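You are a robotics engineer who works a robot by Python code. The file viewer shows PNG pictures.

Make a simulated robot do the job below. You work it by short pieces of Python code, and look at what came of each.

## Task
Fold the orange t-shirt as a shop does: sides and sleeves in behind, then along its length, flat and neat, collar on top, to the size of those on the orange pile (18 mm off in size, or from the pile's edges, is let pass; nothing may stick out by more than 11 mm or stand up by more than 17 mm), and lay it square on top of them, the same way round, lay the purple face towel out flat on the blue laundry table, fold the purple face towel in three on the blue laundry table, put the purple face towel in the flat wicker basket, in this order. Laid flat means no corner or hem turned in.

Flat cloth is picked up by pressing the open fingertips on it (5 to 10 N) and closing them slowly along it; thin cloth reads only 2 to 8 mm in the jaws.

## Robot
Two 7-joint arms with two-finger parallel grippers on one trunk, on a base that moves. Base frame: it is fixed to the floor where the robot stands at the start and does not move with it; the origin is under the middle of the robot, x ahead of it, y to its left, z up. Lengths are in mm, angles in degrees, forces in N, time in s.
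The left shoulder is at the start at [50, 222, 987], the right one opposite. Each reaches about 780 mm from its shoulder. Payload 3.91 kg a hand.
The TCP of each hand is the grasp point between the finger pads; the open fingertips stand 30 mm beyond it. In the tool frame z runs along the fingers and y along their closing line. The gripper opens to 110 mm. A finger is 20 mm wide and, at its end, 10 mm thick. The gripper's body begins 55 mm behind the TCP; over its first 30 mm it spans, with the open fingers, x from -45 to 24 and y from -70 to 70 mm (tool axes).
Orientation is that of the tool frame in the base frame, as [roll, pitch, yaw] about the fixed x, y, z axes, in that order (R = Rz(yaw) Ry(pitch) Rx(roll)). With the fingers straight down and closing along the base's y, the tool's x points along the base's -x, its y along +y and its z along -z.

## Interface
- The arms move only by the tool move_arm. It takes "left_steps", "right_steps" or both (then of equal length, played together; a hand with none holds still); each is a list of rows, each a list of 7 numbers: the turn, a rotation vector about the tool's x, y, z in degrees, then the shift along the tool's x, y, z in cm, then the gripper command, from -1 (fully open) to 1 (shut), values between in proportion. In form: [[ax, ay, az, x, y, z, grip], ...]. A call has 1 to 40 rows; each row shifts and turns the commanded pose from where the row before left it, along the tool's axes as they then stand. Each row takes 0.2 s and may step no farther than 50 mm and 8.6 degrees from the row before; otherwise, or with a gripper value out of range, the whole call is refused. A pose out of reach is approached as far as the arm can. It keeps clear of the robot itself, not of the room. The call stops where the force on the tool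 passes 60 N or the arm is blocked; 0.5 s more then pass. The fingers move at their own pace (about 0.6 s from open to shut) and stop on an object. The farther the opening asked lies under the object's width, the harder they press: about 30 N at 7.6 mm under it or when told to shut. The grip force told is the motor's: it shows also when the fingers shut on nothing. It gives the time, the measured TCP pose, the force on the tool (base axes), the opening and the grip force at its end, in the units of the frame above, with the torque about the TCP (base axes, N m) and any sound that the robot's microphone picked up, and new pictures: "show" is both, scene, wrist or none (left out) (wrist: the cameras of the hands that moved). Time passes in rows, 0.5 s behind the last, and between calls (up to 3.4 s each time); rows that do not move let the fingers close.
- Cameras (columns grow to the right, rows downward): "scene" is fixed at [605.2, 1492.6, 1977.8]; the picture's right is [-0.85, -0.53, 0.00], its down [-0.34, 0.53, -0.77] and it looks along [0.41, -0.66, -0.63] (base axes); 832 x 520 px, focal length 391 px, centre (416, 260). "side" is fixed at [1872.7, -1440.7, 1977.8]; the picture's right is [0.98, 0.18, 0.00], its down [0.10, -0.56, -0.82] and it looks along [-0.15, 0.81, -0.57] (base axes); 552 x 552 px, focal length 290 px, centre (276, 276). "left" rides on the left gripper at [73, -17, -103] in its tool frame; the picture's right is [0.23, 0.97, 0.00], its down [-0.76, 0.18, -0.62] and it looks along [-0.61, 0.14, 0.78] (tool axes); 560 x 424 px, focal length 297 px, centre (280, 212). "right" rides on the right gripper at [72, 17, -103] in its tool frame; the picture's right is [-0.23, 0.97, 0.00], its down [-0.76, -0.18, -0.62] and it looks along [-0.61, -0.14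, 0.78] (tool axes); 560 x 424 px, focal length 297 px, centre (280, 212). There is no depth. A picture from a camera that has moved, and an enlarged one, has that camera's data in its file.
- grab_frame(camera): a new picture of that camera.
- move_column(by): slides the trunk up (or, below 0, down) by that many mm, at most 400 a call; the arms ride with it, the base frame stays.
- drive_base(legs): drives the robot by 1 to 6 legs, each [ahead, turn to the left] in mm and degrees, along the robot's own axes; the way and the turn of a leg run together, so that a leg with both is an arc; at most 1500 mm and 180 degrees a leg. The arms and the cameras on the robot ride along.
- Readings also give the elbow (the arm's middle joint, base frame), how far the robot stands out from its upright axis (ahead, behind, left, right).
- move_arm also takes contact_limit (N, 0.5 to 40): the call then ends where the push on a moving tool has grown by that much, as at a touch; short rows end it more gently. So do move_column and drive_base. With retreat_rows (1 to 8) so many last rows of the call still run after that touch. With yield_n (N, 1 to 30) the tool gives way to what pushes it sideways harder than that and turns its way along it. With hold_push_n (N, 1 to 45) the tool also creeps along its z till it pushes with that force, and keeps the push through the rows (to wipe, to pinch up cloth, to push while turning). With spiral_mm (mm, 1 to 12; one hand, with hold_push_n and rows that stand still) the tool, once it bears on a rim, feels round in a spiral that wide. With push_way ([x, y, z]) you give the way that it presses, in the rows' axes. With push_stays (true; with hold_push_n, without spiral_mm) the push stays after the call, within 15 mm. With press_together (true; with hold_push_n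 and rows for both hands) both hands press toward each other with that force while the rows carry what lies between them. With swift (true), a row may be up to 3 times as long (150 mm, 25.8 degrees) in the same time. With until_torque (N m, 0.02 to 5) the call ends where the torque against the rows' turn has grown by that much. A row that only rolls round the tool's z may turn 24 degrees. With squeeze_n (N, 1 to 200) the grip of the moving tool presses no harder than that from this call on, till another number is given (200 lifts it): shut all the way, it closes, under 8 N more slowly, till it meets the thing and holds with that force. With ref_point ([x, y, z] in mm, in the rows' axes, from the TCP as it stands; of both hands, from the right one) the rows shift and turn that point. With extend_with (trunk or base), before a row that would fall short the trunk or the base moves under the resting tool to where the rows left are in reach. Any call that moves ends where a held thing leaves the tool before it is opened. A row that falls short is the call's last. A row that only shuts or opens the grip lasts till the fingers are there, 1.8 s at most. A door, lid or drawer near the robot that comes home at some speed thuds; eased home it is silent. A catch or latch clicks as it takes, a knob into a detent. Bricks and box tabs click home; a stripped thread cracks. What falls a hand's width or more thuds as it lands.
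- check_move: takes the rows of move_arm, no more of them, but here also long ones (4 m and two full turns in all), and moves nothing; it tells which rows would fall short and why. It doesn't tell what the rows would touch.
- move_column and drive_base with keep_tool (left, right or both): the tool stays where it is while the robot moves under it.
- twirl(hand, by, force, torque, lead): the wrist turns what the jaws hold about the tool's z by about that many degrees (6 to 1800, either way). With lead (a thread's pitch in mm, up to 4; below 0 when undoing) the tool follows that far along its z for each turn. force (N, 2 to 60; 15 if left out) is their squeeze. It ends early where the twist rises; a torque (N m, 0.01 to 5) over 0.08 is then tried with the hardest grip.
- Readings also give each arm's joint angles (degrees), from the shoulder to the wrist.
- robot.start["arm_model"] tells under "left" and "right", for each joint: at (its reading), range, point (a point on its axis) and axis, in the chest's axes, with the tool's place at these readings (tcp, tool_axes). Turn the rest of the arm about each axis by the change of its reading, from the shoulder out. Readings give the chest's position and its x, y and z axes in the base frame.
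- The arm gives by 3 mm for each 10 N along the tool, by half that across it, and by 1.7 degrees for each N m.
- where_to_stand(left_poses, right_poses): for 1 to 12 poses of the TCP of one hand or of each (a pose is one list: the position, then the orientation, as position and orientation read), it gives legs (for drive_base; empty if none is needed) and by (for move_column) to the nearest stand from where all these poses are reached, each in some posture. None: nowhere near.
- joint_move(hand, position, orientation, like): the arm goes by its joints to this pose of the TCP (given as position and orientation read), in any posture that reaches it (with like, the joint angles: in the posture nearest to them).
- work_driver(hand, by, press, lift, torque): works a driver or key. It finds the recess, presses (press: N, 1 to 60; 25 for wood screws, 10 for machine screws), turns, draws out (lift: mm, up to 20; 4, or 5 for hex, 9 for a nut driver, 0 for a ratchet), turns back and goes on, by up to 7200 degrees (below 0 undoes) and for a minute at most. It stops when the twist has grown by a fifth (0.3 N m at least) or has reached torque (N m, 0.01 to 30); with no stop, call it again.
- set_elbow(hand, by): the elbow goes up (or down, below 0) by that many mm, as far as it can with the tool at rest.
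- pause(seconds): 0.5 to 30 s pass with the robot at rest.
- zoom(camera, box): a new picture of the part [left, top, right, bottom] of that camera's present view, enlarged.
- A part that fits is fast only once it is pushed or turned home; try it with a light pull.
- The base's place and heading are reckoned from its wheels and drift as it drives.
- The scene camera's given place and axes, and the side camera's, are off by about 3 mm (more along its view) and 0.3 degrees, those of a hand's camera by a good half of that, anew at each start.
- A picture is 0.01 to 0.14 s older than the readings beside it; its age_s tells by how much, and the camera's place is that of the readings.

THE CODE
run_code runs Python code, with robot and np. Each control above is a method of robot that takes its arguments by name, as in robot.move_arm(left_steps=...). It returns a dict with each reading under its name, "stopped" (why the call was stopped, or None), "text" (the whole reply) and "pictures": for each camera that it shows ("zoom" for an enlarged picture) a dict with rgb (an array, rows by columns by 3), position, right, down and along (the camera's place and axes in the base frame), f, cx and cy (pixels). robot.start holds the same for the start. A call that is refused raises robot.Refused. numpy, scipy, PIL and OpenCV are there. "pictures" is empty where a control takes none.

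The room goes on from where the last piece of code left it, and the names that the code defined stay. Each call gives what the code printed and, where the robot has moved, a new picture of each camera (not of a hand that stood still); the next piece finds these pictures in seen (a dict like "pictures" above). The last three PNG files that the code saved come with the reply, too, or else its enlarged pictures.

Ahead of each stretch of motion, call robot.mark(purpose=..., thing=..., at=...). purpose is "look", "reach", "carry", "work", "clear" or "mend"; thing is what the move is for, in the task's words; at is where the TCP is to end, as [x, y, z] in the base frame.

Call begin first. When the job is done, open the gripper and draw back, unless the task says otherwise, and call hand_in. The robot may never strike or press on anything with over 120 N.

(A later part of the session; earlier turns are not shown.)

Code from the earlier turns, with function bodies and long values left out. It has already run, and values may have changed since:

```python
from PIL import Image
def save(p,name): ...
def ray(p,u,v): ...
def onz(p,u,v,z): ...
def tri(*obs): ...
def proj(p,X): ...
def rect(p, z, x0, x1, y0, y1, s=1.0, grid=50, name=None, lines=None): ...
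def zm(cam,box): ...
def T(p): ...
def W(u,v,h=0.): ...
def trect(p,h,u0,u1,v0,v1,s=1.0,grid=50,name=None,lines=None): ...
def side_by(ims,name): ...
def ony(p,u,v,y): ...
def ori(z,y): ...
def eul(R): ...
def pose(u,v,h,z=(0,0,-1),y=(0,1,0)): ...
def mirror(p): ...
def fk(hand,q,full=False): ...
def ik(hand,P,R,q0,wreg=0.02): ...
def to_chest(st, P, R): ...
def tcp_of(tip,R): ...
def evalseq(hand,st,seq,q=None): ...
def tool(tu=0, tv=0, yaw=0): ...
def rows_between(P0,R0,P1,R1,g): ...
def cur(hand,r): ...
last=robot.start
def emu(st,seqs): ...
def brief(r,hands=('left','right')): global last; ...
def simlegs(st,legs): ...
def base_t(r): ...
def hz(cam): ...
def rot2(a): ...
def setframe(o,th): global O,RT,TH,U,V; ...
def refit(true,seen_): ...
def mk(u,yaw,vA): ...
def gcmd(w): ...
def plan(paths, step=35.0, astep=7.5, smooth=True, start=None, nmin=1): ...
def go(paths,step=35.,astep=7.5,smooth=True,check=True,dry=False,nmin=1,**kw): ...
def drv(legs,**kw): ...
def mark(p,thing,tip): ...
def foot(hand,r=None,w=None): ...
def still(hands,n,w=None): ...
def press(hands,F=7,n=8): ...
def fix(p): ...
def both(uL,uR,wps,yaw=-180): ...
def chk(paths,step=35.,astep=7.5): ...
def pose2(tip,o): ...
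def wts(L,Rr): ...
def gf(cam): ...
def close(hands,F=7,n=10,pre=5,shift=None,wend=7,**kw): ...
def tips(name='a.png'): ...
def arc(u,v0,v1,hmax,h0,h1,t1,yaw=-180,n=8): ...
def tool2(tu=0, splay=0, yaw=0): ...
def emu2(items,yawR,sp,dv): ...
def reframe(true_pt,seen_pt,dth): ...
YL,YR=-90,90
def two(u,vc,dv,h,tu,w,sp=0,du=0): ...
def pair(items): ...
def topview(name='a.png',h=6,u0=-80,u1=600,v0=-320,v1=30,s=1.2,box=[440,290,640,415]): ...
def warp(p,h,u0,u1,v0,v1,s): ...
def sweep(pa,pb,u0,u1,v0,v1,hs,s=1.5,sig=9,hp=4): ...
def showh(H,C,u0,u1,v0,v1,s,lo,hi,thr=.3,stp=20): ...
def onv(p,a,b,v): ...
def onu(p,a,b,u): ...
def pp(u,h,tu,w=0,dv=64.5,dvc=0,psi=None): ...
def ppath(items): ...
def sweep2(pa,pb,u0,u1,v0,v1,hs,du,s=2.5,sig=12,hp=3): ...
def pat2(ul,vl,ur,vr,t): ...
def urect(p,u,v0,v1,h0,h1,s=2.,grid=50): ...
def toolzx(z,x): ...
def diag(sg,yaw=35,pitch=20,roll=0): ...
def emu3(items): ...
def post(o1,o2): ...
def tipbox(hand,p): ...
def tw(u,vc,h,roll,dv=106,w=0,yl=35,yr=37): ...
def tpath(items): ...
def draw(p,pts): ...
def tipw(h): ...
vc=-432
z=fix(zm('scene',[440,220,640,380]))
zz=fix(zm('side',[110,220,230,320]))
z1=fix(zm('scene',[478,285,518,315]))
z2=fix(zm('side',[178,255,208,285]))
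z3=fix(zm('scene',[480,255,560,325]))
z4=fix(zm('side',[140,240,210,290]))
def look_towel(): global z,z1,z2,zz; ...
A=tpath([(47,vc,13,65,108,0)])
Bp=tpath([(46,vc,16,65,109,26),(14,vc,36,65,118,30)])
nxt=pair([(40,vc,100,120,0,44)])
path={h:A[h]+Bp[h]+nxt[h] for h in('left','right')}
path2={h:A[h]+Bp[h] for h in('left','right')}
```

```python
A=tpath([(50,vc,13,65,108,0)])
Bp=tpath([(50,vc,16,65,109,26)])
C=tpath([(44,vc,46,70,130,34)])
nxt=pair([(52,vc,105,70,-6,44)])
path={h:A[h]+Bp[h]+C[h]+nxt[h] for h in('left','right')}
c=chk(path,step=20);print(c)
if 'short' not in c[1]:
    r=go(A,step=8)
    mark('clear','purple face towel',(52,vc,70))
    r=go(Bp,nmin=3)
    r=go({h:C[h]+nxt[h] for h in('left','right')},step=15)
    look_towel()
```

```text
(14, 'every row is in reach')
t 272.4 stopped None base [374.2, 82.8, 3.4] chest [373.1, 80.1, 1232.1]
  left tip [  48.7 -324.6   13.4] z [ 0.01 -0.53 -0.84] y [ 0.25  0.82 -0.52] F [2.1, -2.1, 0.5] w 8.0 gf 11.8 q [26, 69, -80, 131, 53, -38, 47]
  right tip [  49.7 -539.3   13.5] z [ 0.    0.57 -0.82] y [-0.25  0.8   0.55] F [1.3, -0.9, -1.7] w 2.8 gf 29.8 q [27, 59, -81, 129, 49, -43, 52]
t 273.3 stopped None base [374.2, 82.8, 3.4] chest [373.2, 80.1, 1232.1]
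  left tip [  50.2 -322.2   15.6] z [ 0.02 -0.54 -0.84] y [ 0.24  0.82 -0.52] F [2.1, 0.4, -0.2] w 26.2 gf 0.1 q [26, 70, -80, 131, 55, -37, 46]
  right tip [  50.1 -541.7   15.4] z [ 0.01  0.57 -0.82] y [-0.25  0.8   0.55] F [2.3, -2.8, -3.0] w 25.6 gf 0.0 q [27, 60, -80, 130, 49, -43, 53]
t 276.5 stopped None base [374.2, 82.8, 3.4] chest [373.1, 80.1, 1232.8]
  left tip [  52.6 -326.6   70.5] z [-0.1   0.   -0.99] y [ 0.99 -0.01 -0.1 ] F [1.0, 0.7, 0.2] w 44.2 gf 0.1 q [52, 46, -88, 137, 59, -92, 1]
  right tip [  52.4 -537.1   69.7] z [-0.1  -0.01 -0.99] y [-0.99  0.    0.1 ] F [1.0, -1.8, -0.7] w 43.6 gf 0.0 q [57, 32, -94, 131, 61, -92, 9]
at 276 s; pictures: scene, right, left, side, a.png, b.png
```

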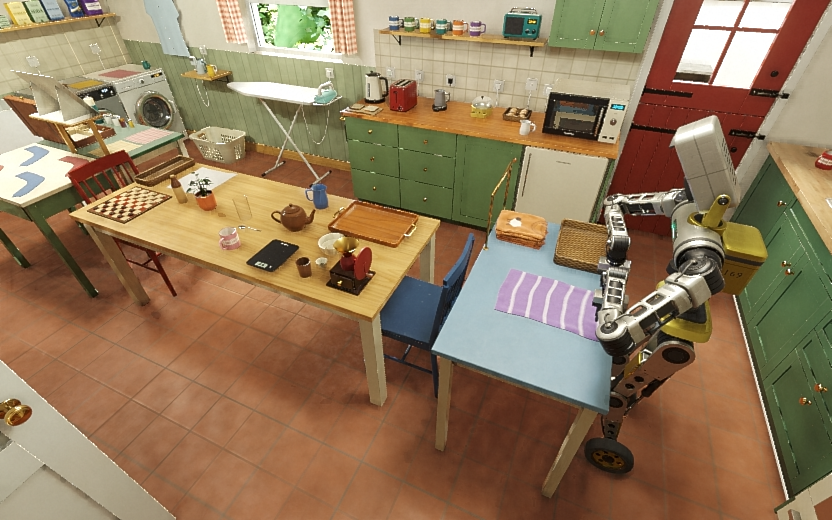

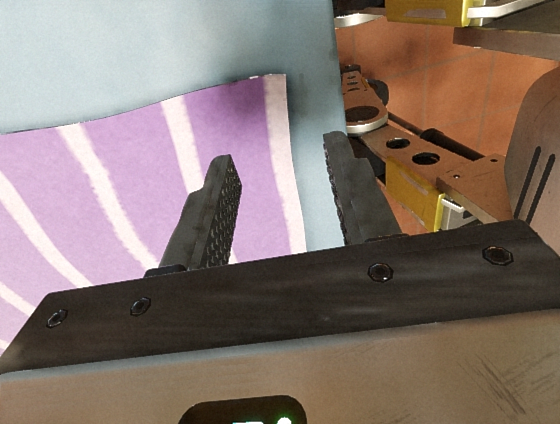

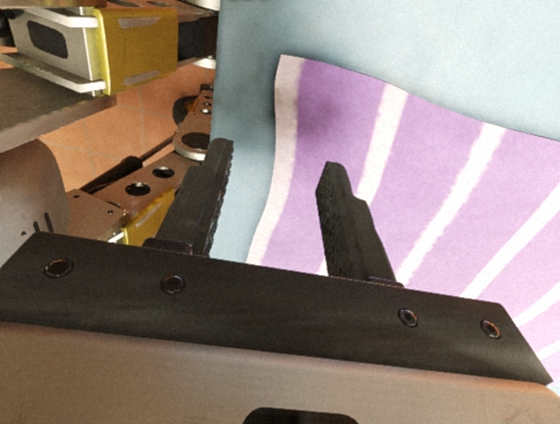

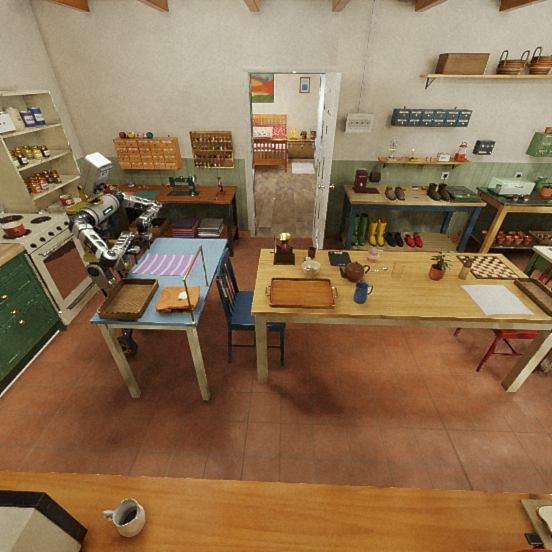

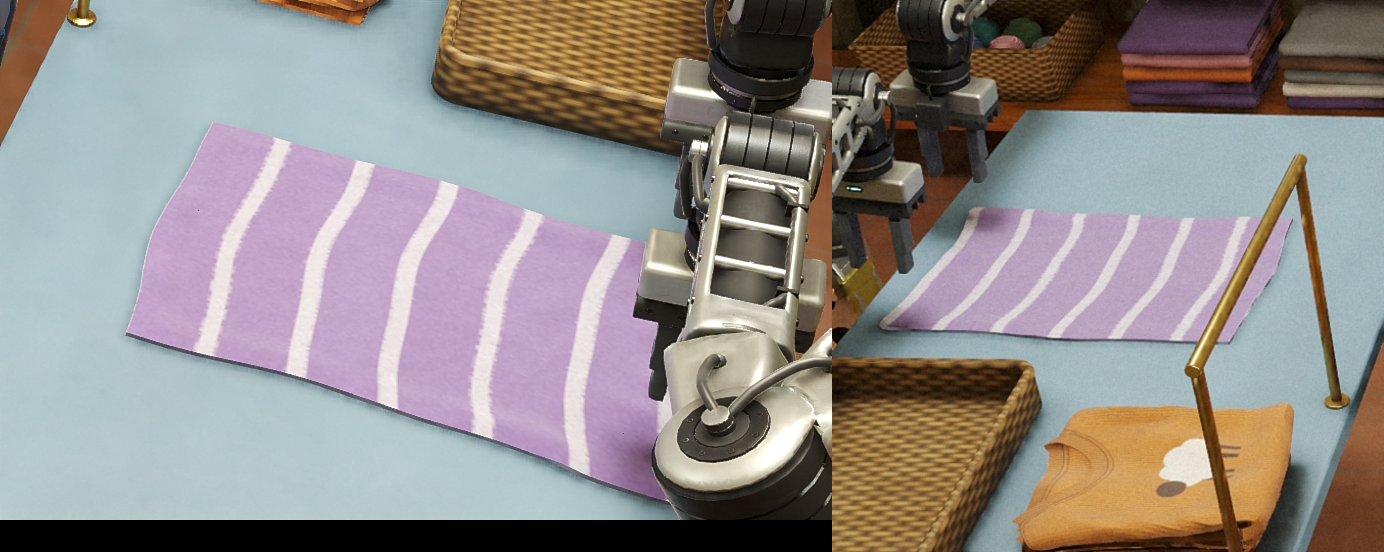

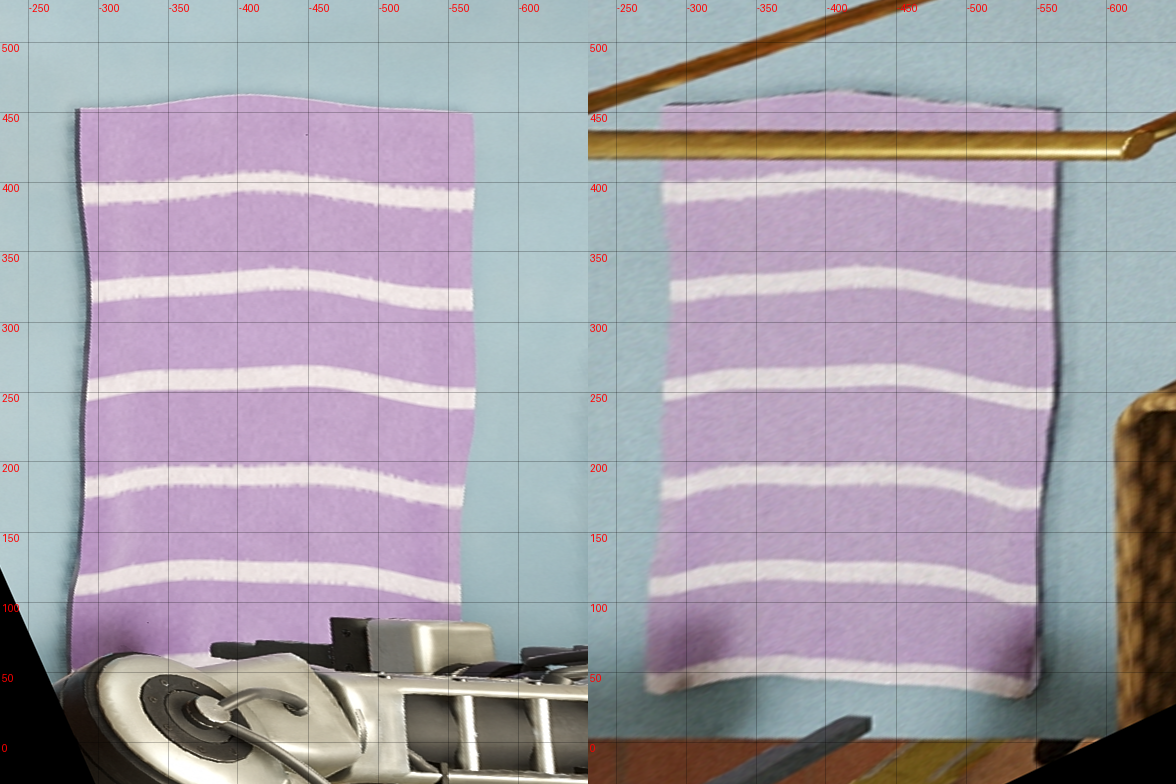

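```python
L=gf('left');Rr=gf('right')
a=zm('left',[230,20,390,140]);b=zm('right',[170,40,330,160])
side_by([Image.fromarray(a['rgb']),Image.fromarray(b['rgb'])],'a.png')
c=fix(zm('side',[128,255,158,280]))
c2=fix(zm('side',[140,243,170,268]))
side_by([Image.fromarray(c['rgb']),Image.fromarray(c2['rgb'])],'b.png')
side_by([trect(L,4,-20,200,-420,-230,3,lines=foot('left')),trect(Rr,4,-20,200,-620,-430,3,lines=foot('right'))],'c.png')
```

```text
at 276 s; pictures: a.png, b.png, c.png
```

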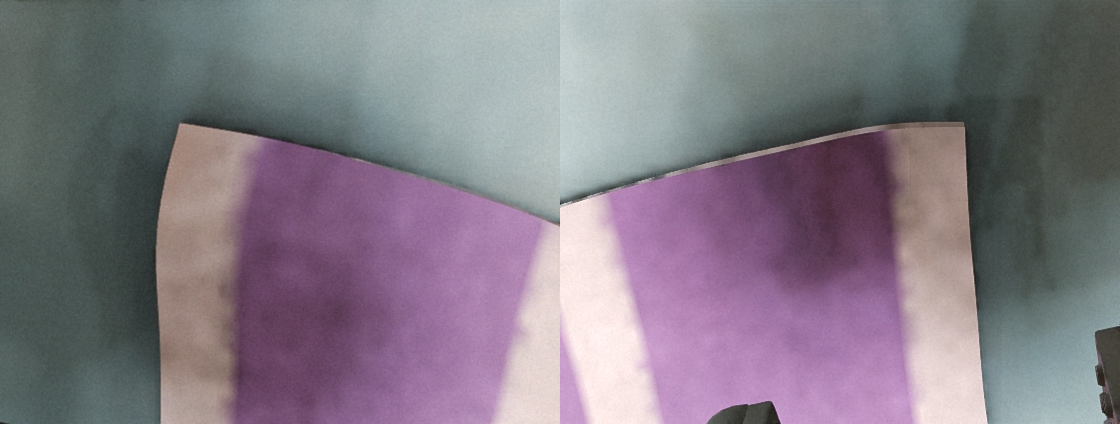

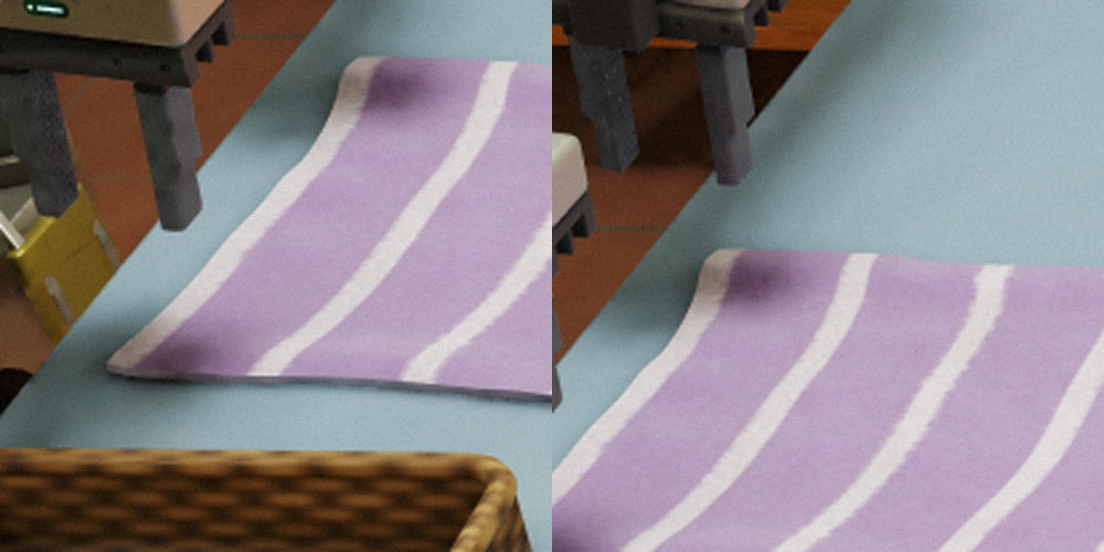

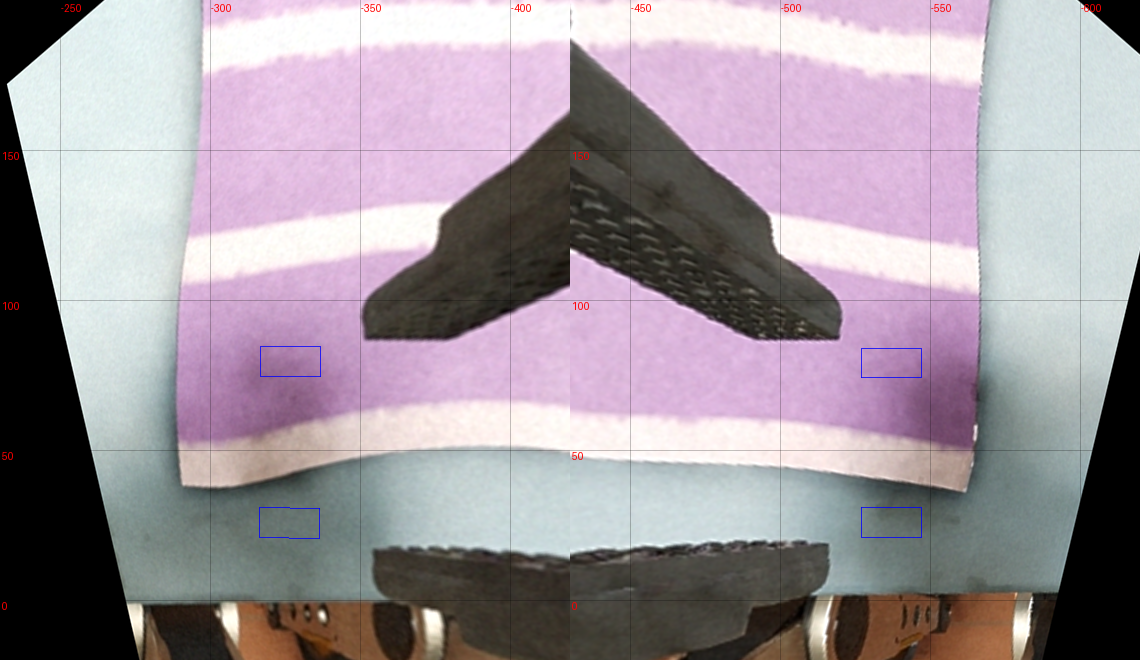

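```python
vc=-428
mark('reach','purple face towel',(55,vc,2))
r=go(pair([(55,vc,101,30,0,44),(55,vc,101,6,3,44)]),step=18)
r=press(('left','right'),7,6)
tips('a.png')
```

```text
t 277.7 stopped None base [374.2, 82.8, 3.4] chest [373.1, 80.1, 1232.9]
  left tip [  54.9 -327.1    5.7] z [ 0.05 -0.   -1.  ] y [1.   0.   0.05] F [0.9, 0.7, 0.5] w 44.2 gf 0.0 q [44, 45, -96, 132, 36, -85, 3]
  right tip [  54.  -528.5    6.1] z [ 0.05  0.   -1.  ] y [-1.   -0.   -0.05] F [3.6, -1.6, -0.5] w 43.6 gf 0.1 q [50, 30, -102, 126, 40, -87, 11]
t 279.1 stopped None base [374.2, 82.8, 3.4] chest [372.6, 80.0, 1233.0]
  left tip [ 5.460e+01 -3.274e+02 -1.000e-01] z [ 0.05 -0.   -1.  ] y [1.   0.   0.05] F [-0.8, 1.9, 6.4] w 44.2 gf 0.1 q [43, 45, -97, 131, 35, -84, 3]
  right tip [ 5.450e+01 -5.288e+02 -2.000e-01] z [ 0.06  0.   -1.  ] y [-1.   -0.   -0.06] F [1.8, -4.0, 9.1] w 43.6 gf 0.1 q [50, 30, -103, 125, 39, -87, 11]
at 279 s; pictures: scene, right, left, side, a.png
```

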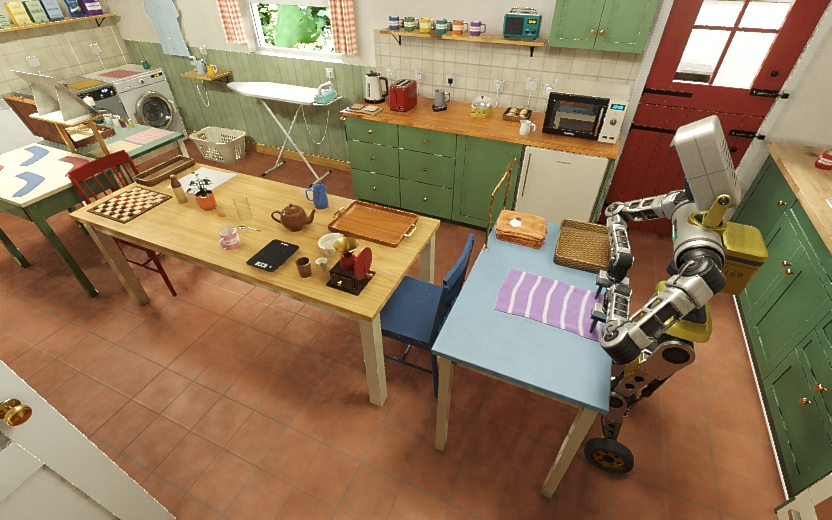

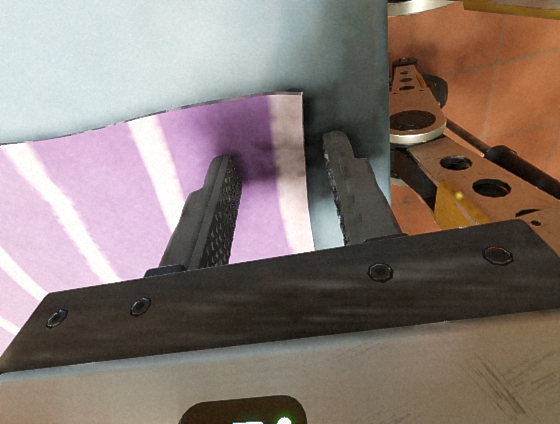

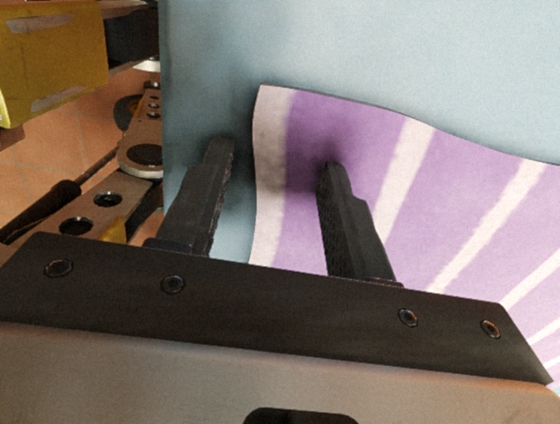

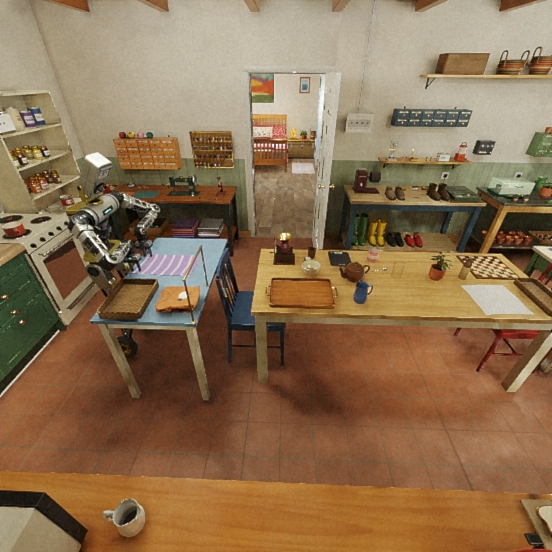

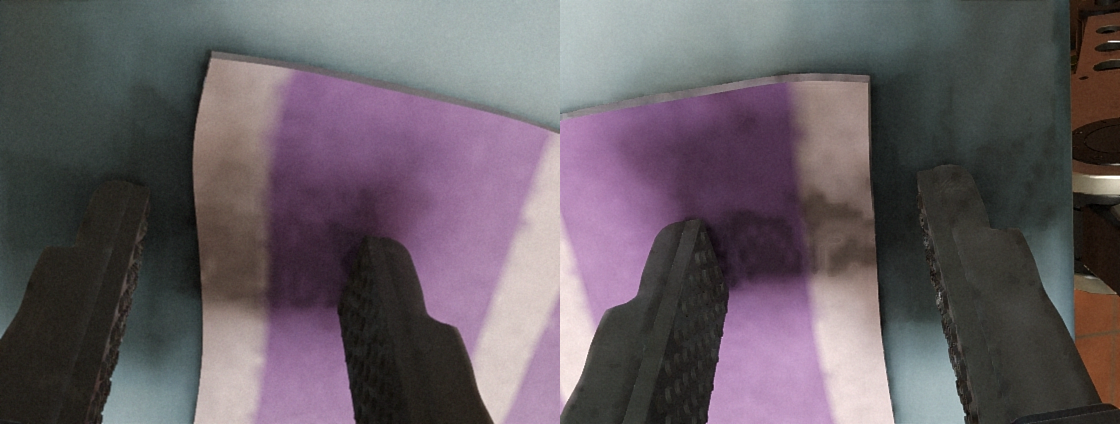

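```python
r=close(('left','right'),7,10,pre=1,shift=dict(left=17,right=-17),wend=8)
tips('a.png')
```

```text
t 286.7 stopped None base [374.2, 82.8, 3.4] chest [372.4, 79.9, 1232.9]
  left tip [  70.8 -328.6    0.8] z [ 0.05 -0.   -1.  ] y [1.   0.01 0.05] F [-1.0, -0.2, 7.1] w 4.6 gf 30.2 q [44, 44, -95, 129, 38, -83, 1]
  right tip [  70.8 -528.2    0.7] z [ 0.05 -0.   -1.  ] y [-1.   -0.   -0.05] F [-2.9, -1.7, 6.6] w 7.2 gf 6.0 q [51, 30, -101, 123, 42, -86, 8]
at 287 s; pictures: scene, right, left, side, a.png
```

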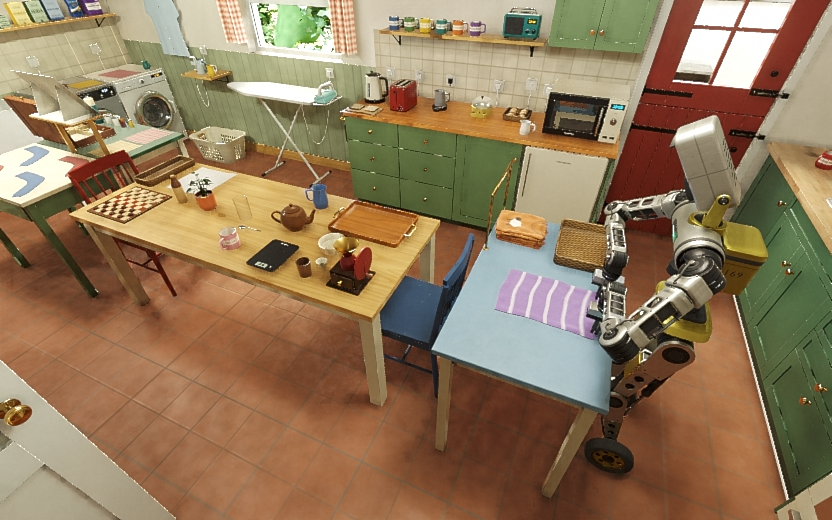

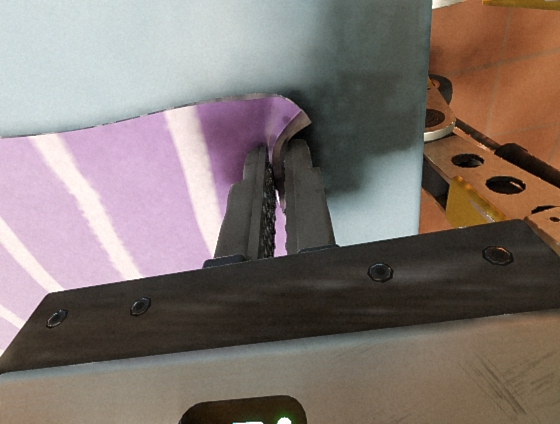

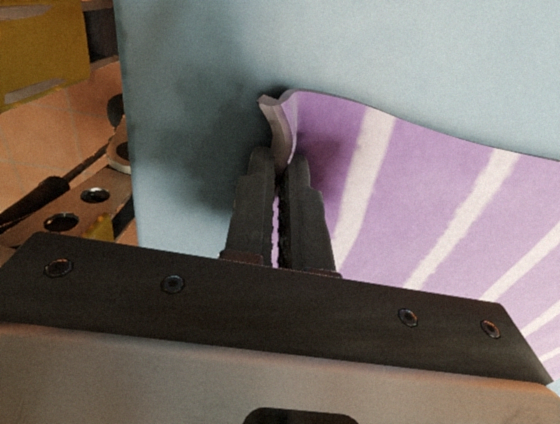

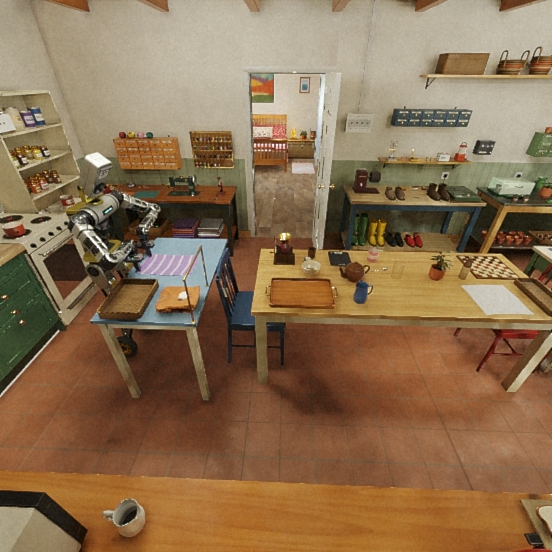

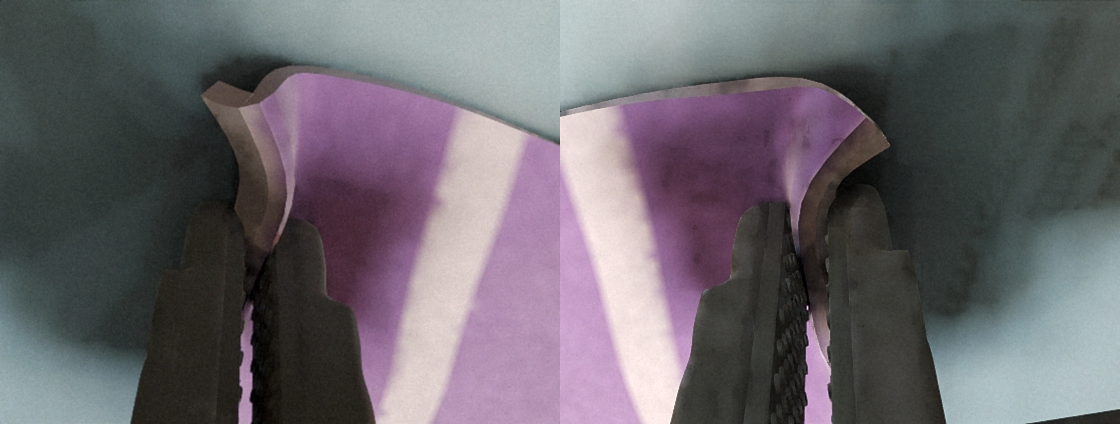

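```python
def arc1(tuend=-40,dv=101):
    return pair([(80,vc,dv,28,5,0),(115,vc,dv,70,0,0),(175,vc,dv,88,-12,0),(235,vc,dv,62,-28,0),(275,vc,dv,22,tuend,0)])
for t in (-30,-40): print(t,chk(arc1(t),step=25))
```

```text
-30 (11, 'every row is in reach')
-40 (11, 'left hand would fall short: row 11 (row 11: the arm is stretched; short by 4.0 mm and 1.0 degrees; the last pose is in reach with the trunk moved by -50.0 mm; with extend_with the robot looks for a place from which the rows are in reach)\nright hand would fall short: row 11 (row 11: the arm is stretched; short by 13.0 mm and 2.0 degrees; the last pose is in reach with the trunk moved by -50.0 mm; with extend_with the robot looks for a place from which the rows are in reach)')
at 287 s; pictures: scene, side
```

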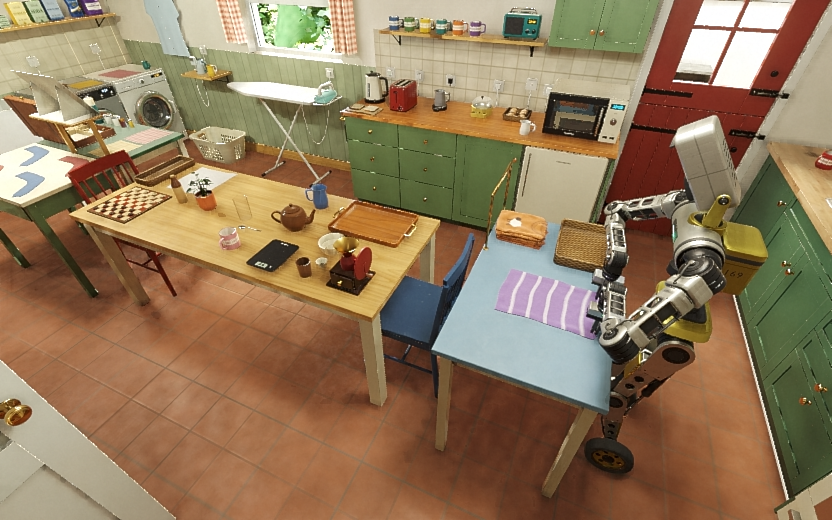

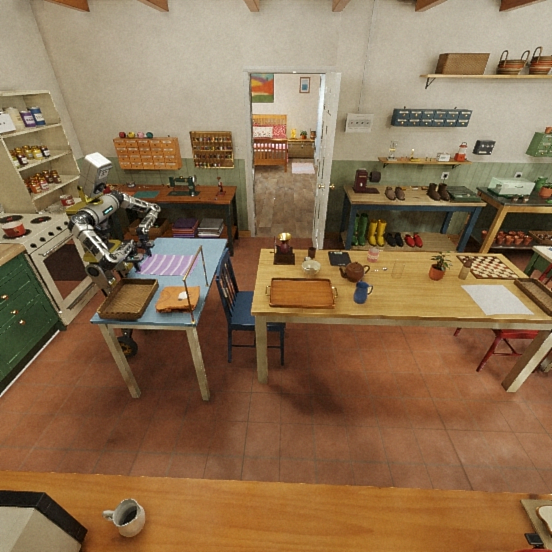

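```python
def em(st,items):
    out=[]
    for i in items:
        a,b=two(*i);out.append((st,(a[0],a[1]),(b[0],b[1])))
    return emu3(out)
b=base_t(last)
for tr in (150,120,90,60):
    st=(b[0],b[1],b[2],tr)
    print(tr,'fold end',em(st,[(175,vc,101,88,-12,0),(277,vc,101,18,-45,0),(310,vc,101,45,-40,0)])[:330])
    print(tr,'far hem ',em(st,[(330,vc,101,60,-10,0),(440,vc-8,101,40,0,0),(442,vc-8,101,0,-3,0)])[:330])
    print(tr,'fold2 end',em(st,[(320,vc,101,95,10,0),(215,vc-8,101,24,45,0),(180,vc-8,101,60,35,0),(190,vc-8,85,5,15,0)])[:330])
print(last['stands out'])
```

```text
150 fold end right hand would fall short: row 3 (row 3: joint 6 at its end (1 is at the shoulder); short by 31.0 mm and 3.0 degrees; no clear posture reaches the last pose from here; it does with the base 100.0 mm ahead and 0.0 to the left; it does with the tool turned by [2.0, -30.0, 0.0] degrees about the base axes; with extend_with the ro
150 far hem  right hand would fall short: row 3 (row 3: joint 4 at its end (1 is at the shoulder); short by 17.0 mm and 1.0 degrees; the last pose is in reach with the trunk moved by -50.0 mm; with extend_with the robot looks for a place from which the rows are in reach)
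150 fold2 end every row is in reach
120 fold end right hand would fall short: row 3 (row 3: joint 6 at its end (1 is at the shoulder); short by 19.0 mm and 2.0 degrees; the last pose is in reach with the trunk moved by -50.0 mm; with extend_with the robot looks for a place from which the rows are in reach)
120 far hem  right hand would fall short: row 3 (row 3: joint 4 at its end (1 is at the shoulder); short by 7.0 mm and 1.0 degrees; the last pose is in reach with the trunk moved by -50.0 mm; with extend_with the robot looks for a place from which the rows are in reach)
120 fold2 end left hand would fall short: row 3 (row 3: joint 4 at its end (1 is at the shoulder); short by 25.0 mm and 5.0 degrees; another posture of the arm reaches the last pose; with extend_with the robot looks for a place from which the rows are in reach)
90 fold end every row is in reach
90 far hem  every row is in reach
90 fold2 end left hand would fall short: row 3 (row 3: joint 4 at its end (1 is at the shoulder); short by 46.0 mm and 9.0 degrees; another posture of the arm reaches the last pose; with extend_with the robot looks for a place from which the rows are in reach)
60 fold end every row is in reach
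60 far hem  every row is in reach
60 fold2 end left hand would fall short: row 2, 3 (row 2: joint 4 at its end (1 is at the shoulder); short by 10.0 mm and 2.0 degrees; another posture of the arm reaches the last pose; with extend_with the robot looks for a place from which the rows are in reach)
[320.0, 290.0, 480.0, 410.0]
at 287 s; pictures: scene, side
```

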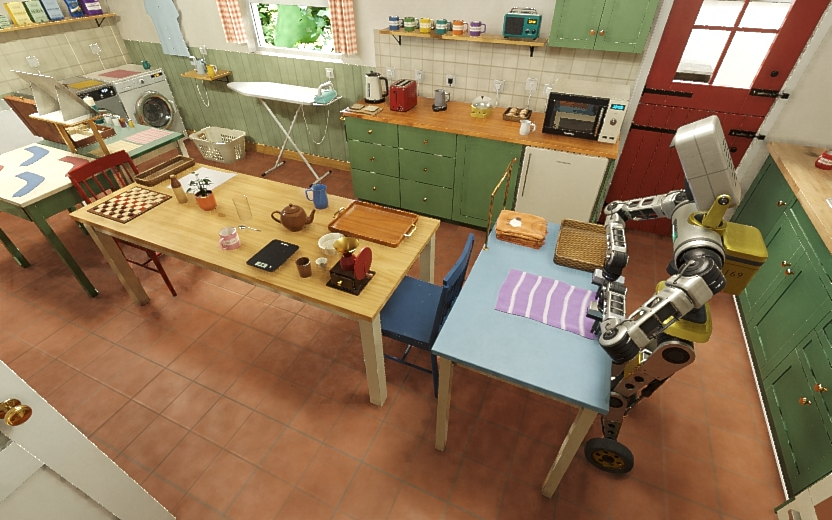

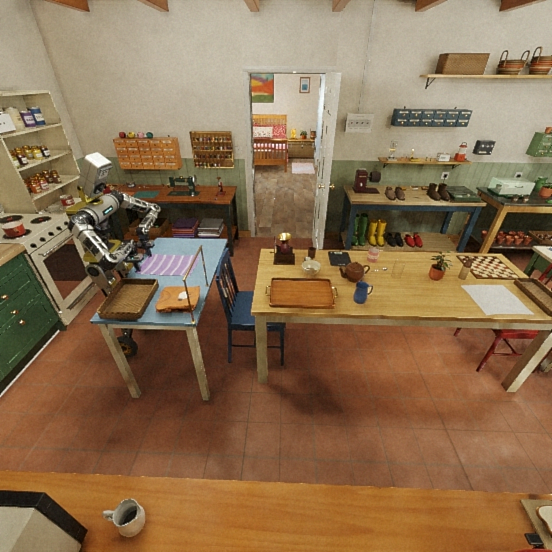

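```python
mark('work','purple face towel',(275,vc,18))
r=go(pair([(78,vc,101.5,28,5,0),(115,vc,102,68,0,0),(175,vc,102,86,-12,0),(215,vc,102,72,-22,0)]),step=20)
print(T(r['left_elbow']),T(r['right_elbow']))
look_towel()
```

```text
t 289.3 stopped None base [374.1, 82.8, 3.4] chest [373.0, 80.1, 1232.9]
  left tip [ 215.9 -325.6   69.6] z [-0.38  0.01 -0.93] y [ 0.93 -0.   -0.38] F [0.2, -1.2, -0.2] w 4.4 gf 29.8 q [62, 31, -79, 88, 84, -98, -34]
  right tip [ 215.5 -531.1   68.8] z [-0.37  0.   -0.93] y [-0.93  0.    0.37] F [1.0, -2.7, -1.4] w 4.2 gf 30.3 q [64, 21, -83, 83, 85, -95, -29]
[ 124.2 -101.1  308. ] [ 139.7 -771.8  309. ]
at 289 s; pictures: scene, right, left, side, a.png, b.png
```

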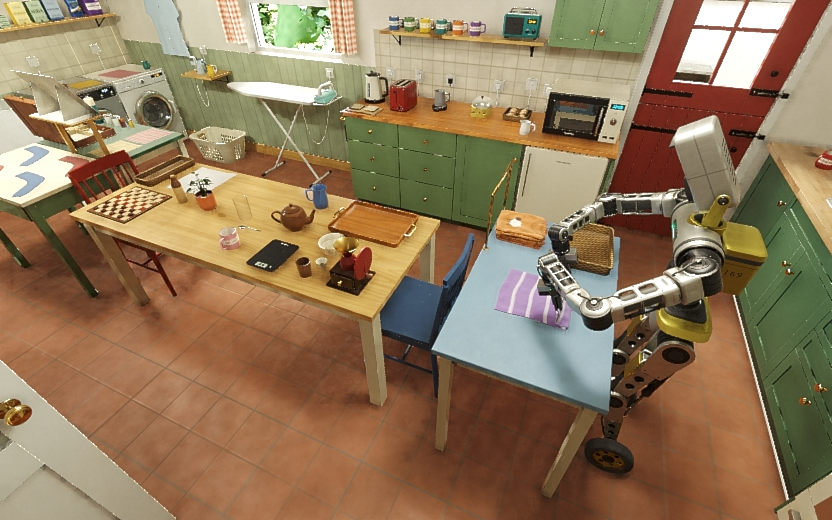

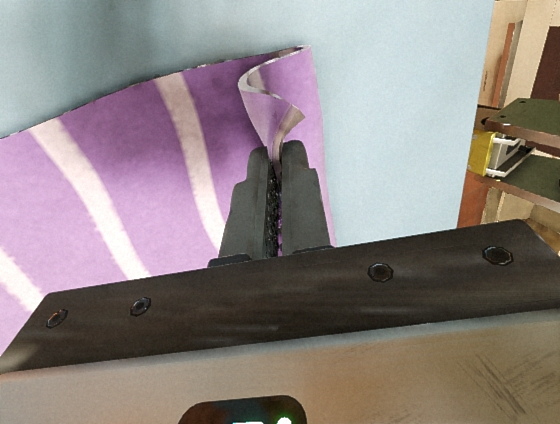

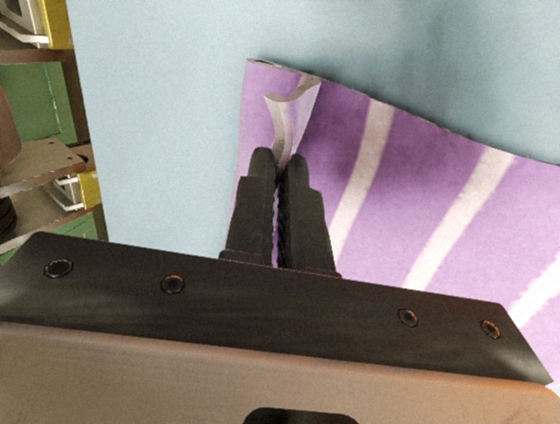

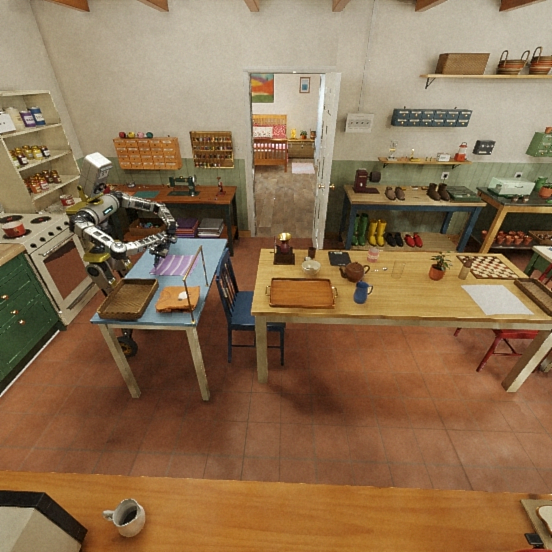

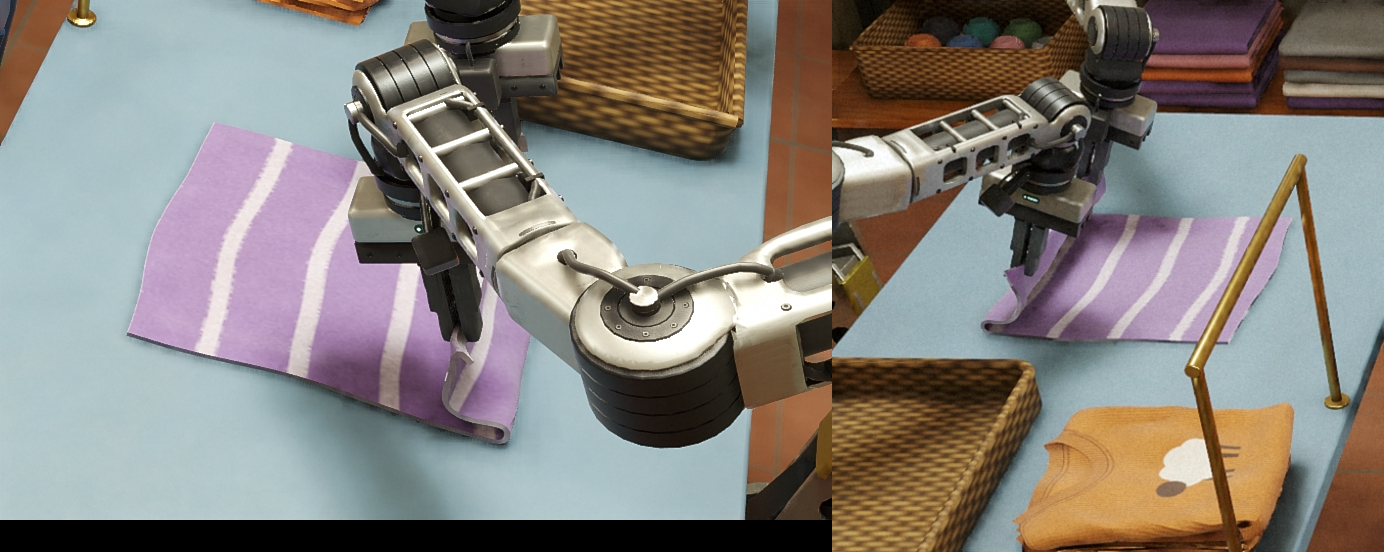

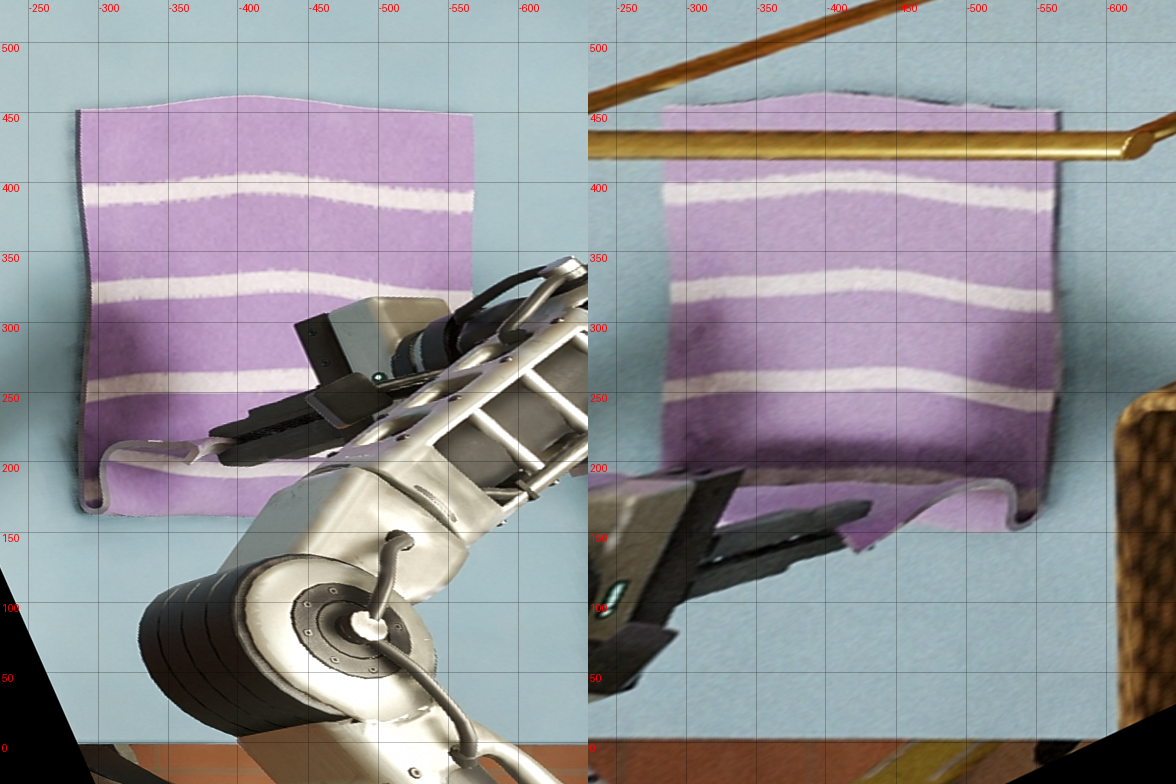

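```python
r=robot.move_column(by=-155,keep_tool='both');brief(r);print(T(r['left_elbow']),T(r['right_elbow']))
if not r['stopped']:
    r=go(pair([(250,vc-1,102,48,-34,0),(277,vc-2,102,19,-45,0)]),step=15)
    print(T(r['left_elbow']),T(r['right_elbow']))
look_towel()
```

```text
t 292.3 stopped None base [374.2, 82.8, 3.4] chest [373.2, 80.1, 1077.0]
  left tip [ 216.2 -325.6   70.3] z [-0.38  0.01 -0.93] y [ 0.93 -0.   -0.38] F [0.3, -1.6, 0.1] w 4.4 gf 29.9 q [76, 33, -71, 96, 100, -112, -24]
  right tip [ 215.9 -531.1   69.2] z [-0.37  0.   -0.93] y [-0.93  0.    0.37] F [0.9, -0.7, -1.3] w 4.2 gf 30.5 q [79, 23, -75, 91, 100, -109, -19]
[142.9 -91.4 219. ] [ 160.2 -780.2  225. ]
t 294.2 stopped None base [374.2, 82.8, 3.4] chest [373.2, 80.0, 1077.6]
  left tip [ 276.8 -327.6   17.9] z [-0.7  -0.   -0.71] y [ 0.71  0.   -0.7 ] F [0.7, -1.8, -0.2] w 4.4 gf 30.0 q [83, 12, -101, 42, 119, -115, -56]
  right tip [ 277.8 -532.    18.4] z [-0.71 -0.   -0.71] y [-0.71 -0.    0.71] F [-2.2, -3.5, -3.1] w 4.2 gf 29.9 q [84, -2, -109, 28, 126, -116, -59]
[ 181.7 -197.3  238. ] [ 178.3 -650.2  238. ]
at 294 s; pictures: scene, right, left, side, a.png, b.png
```

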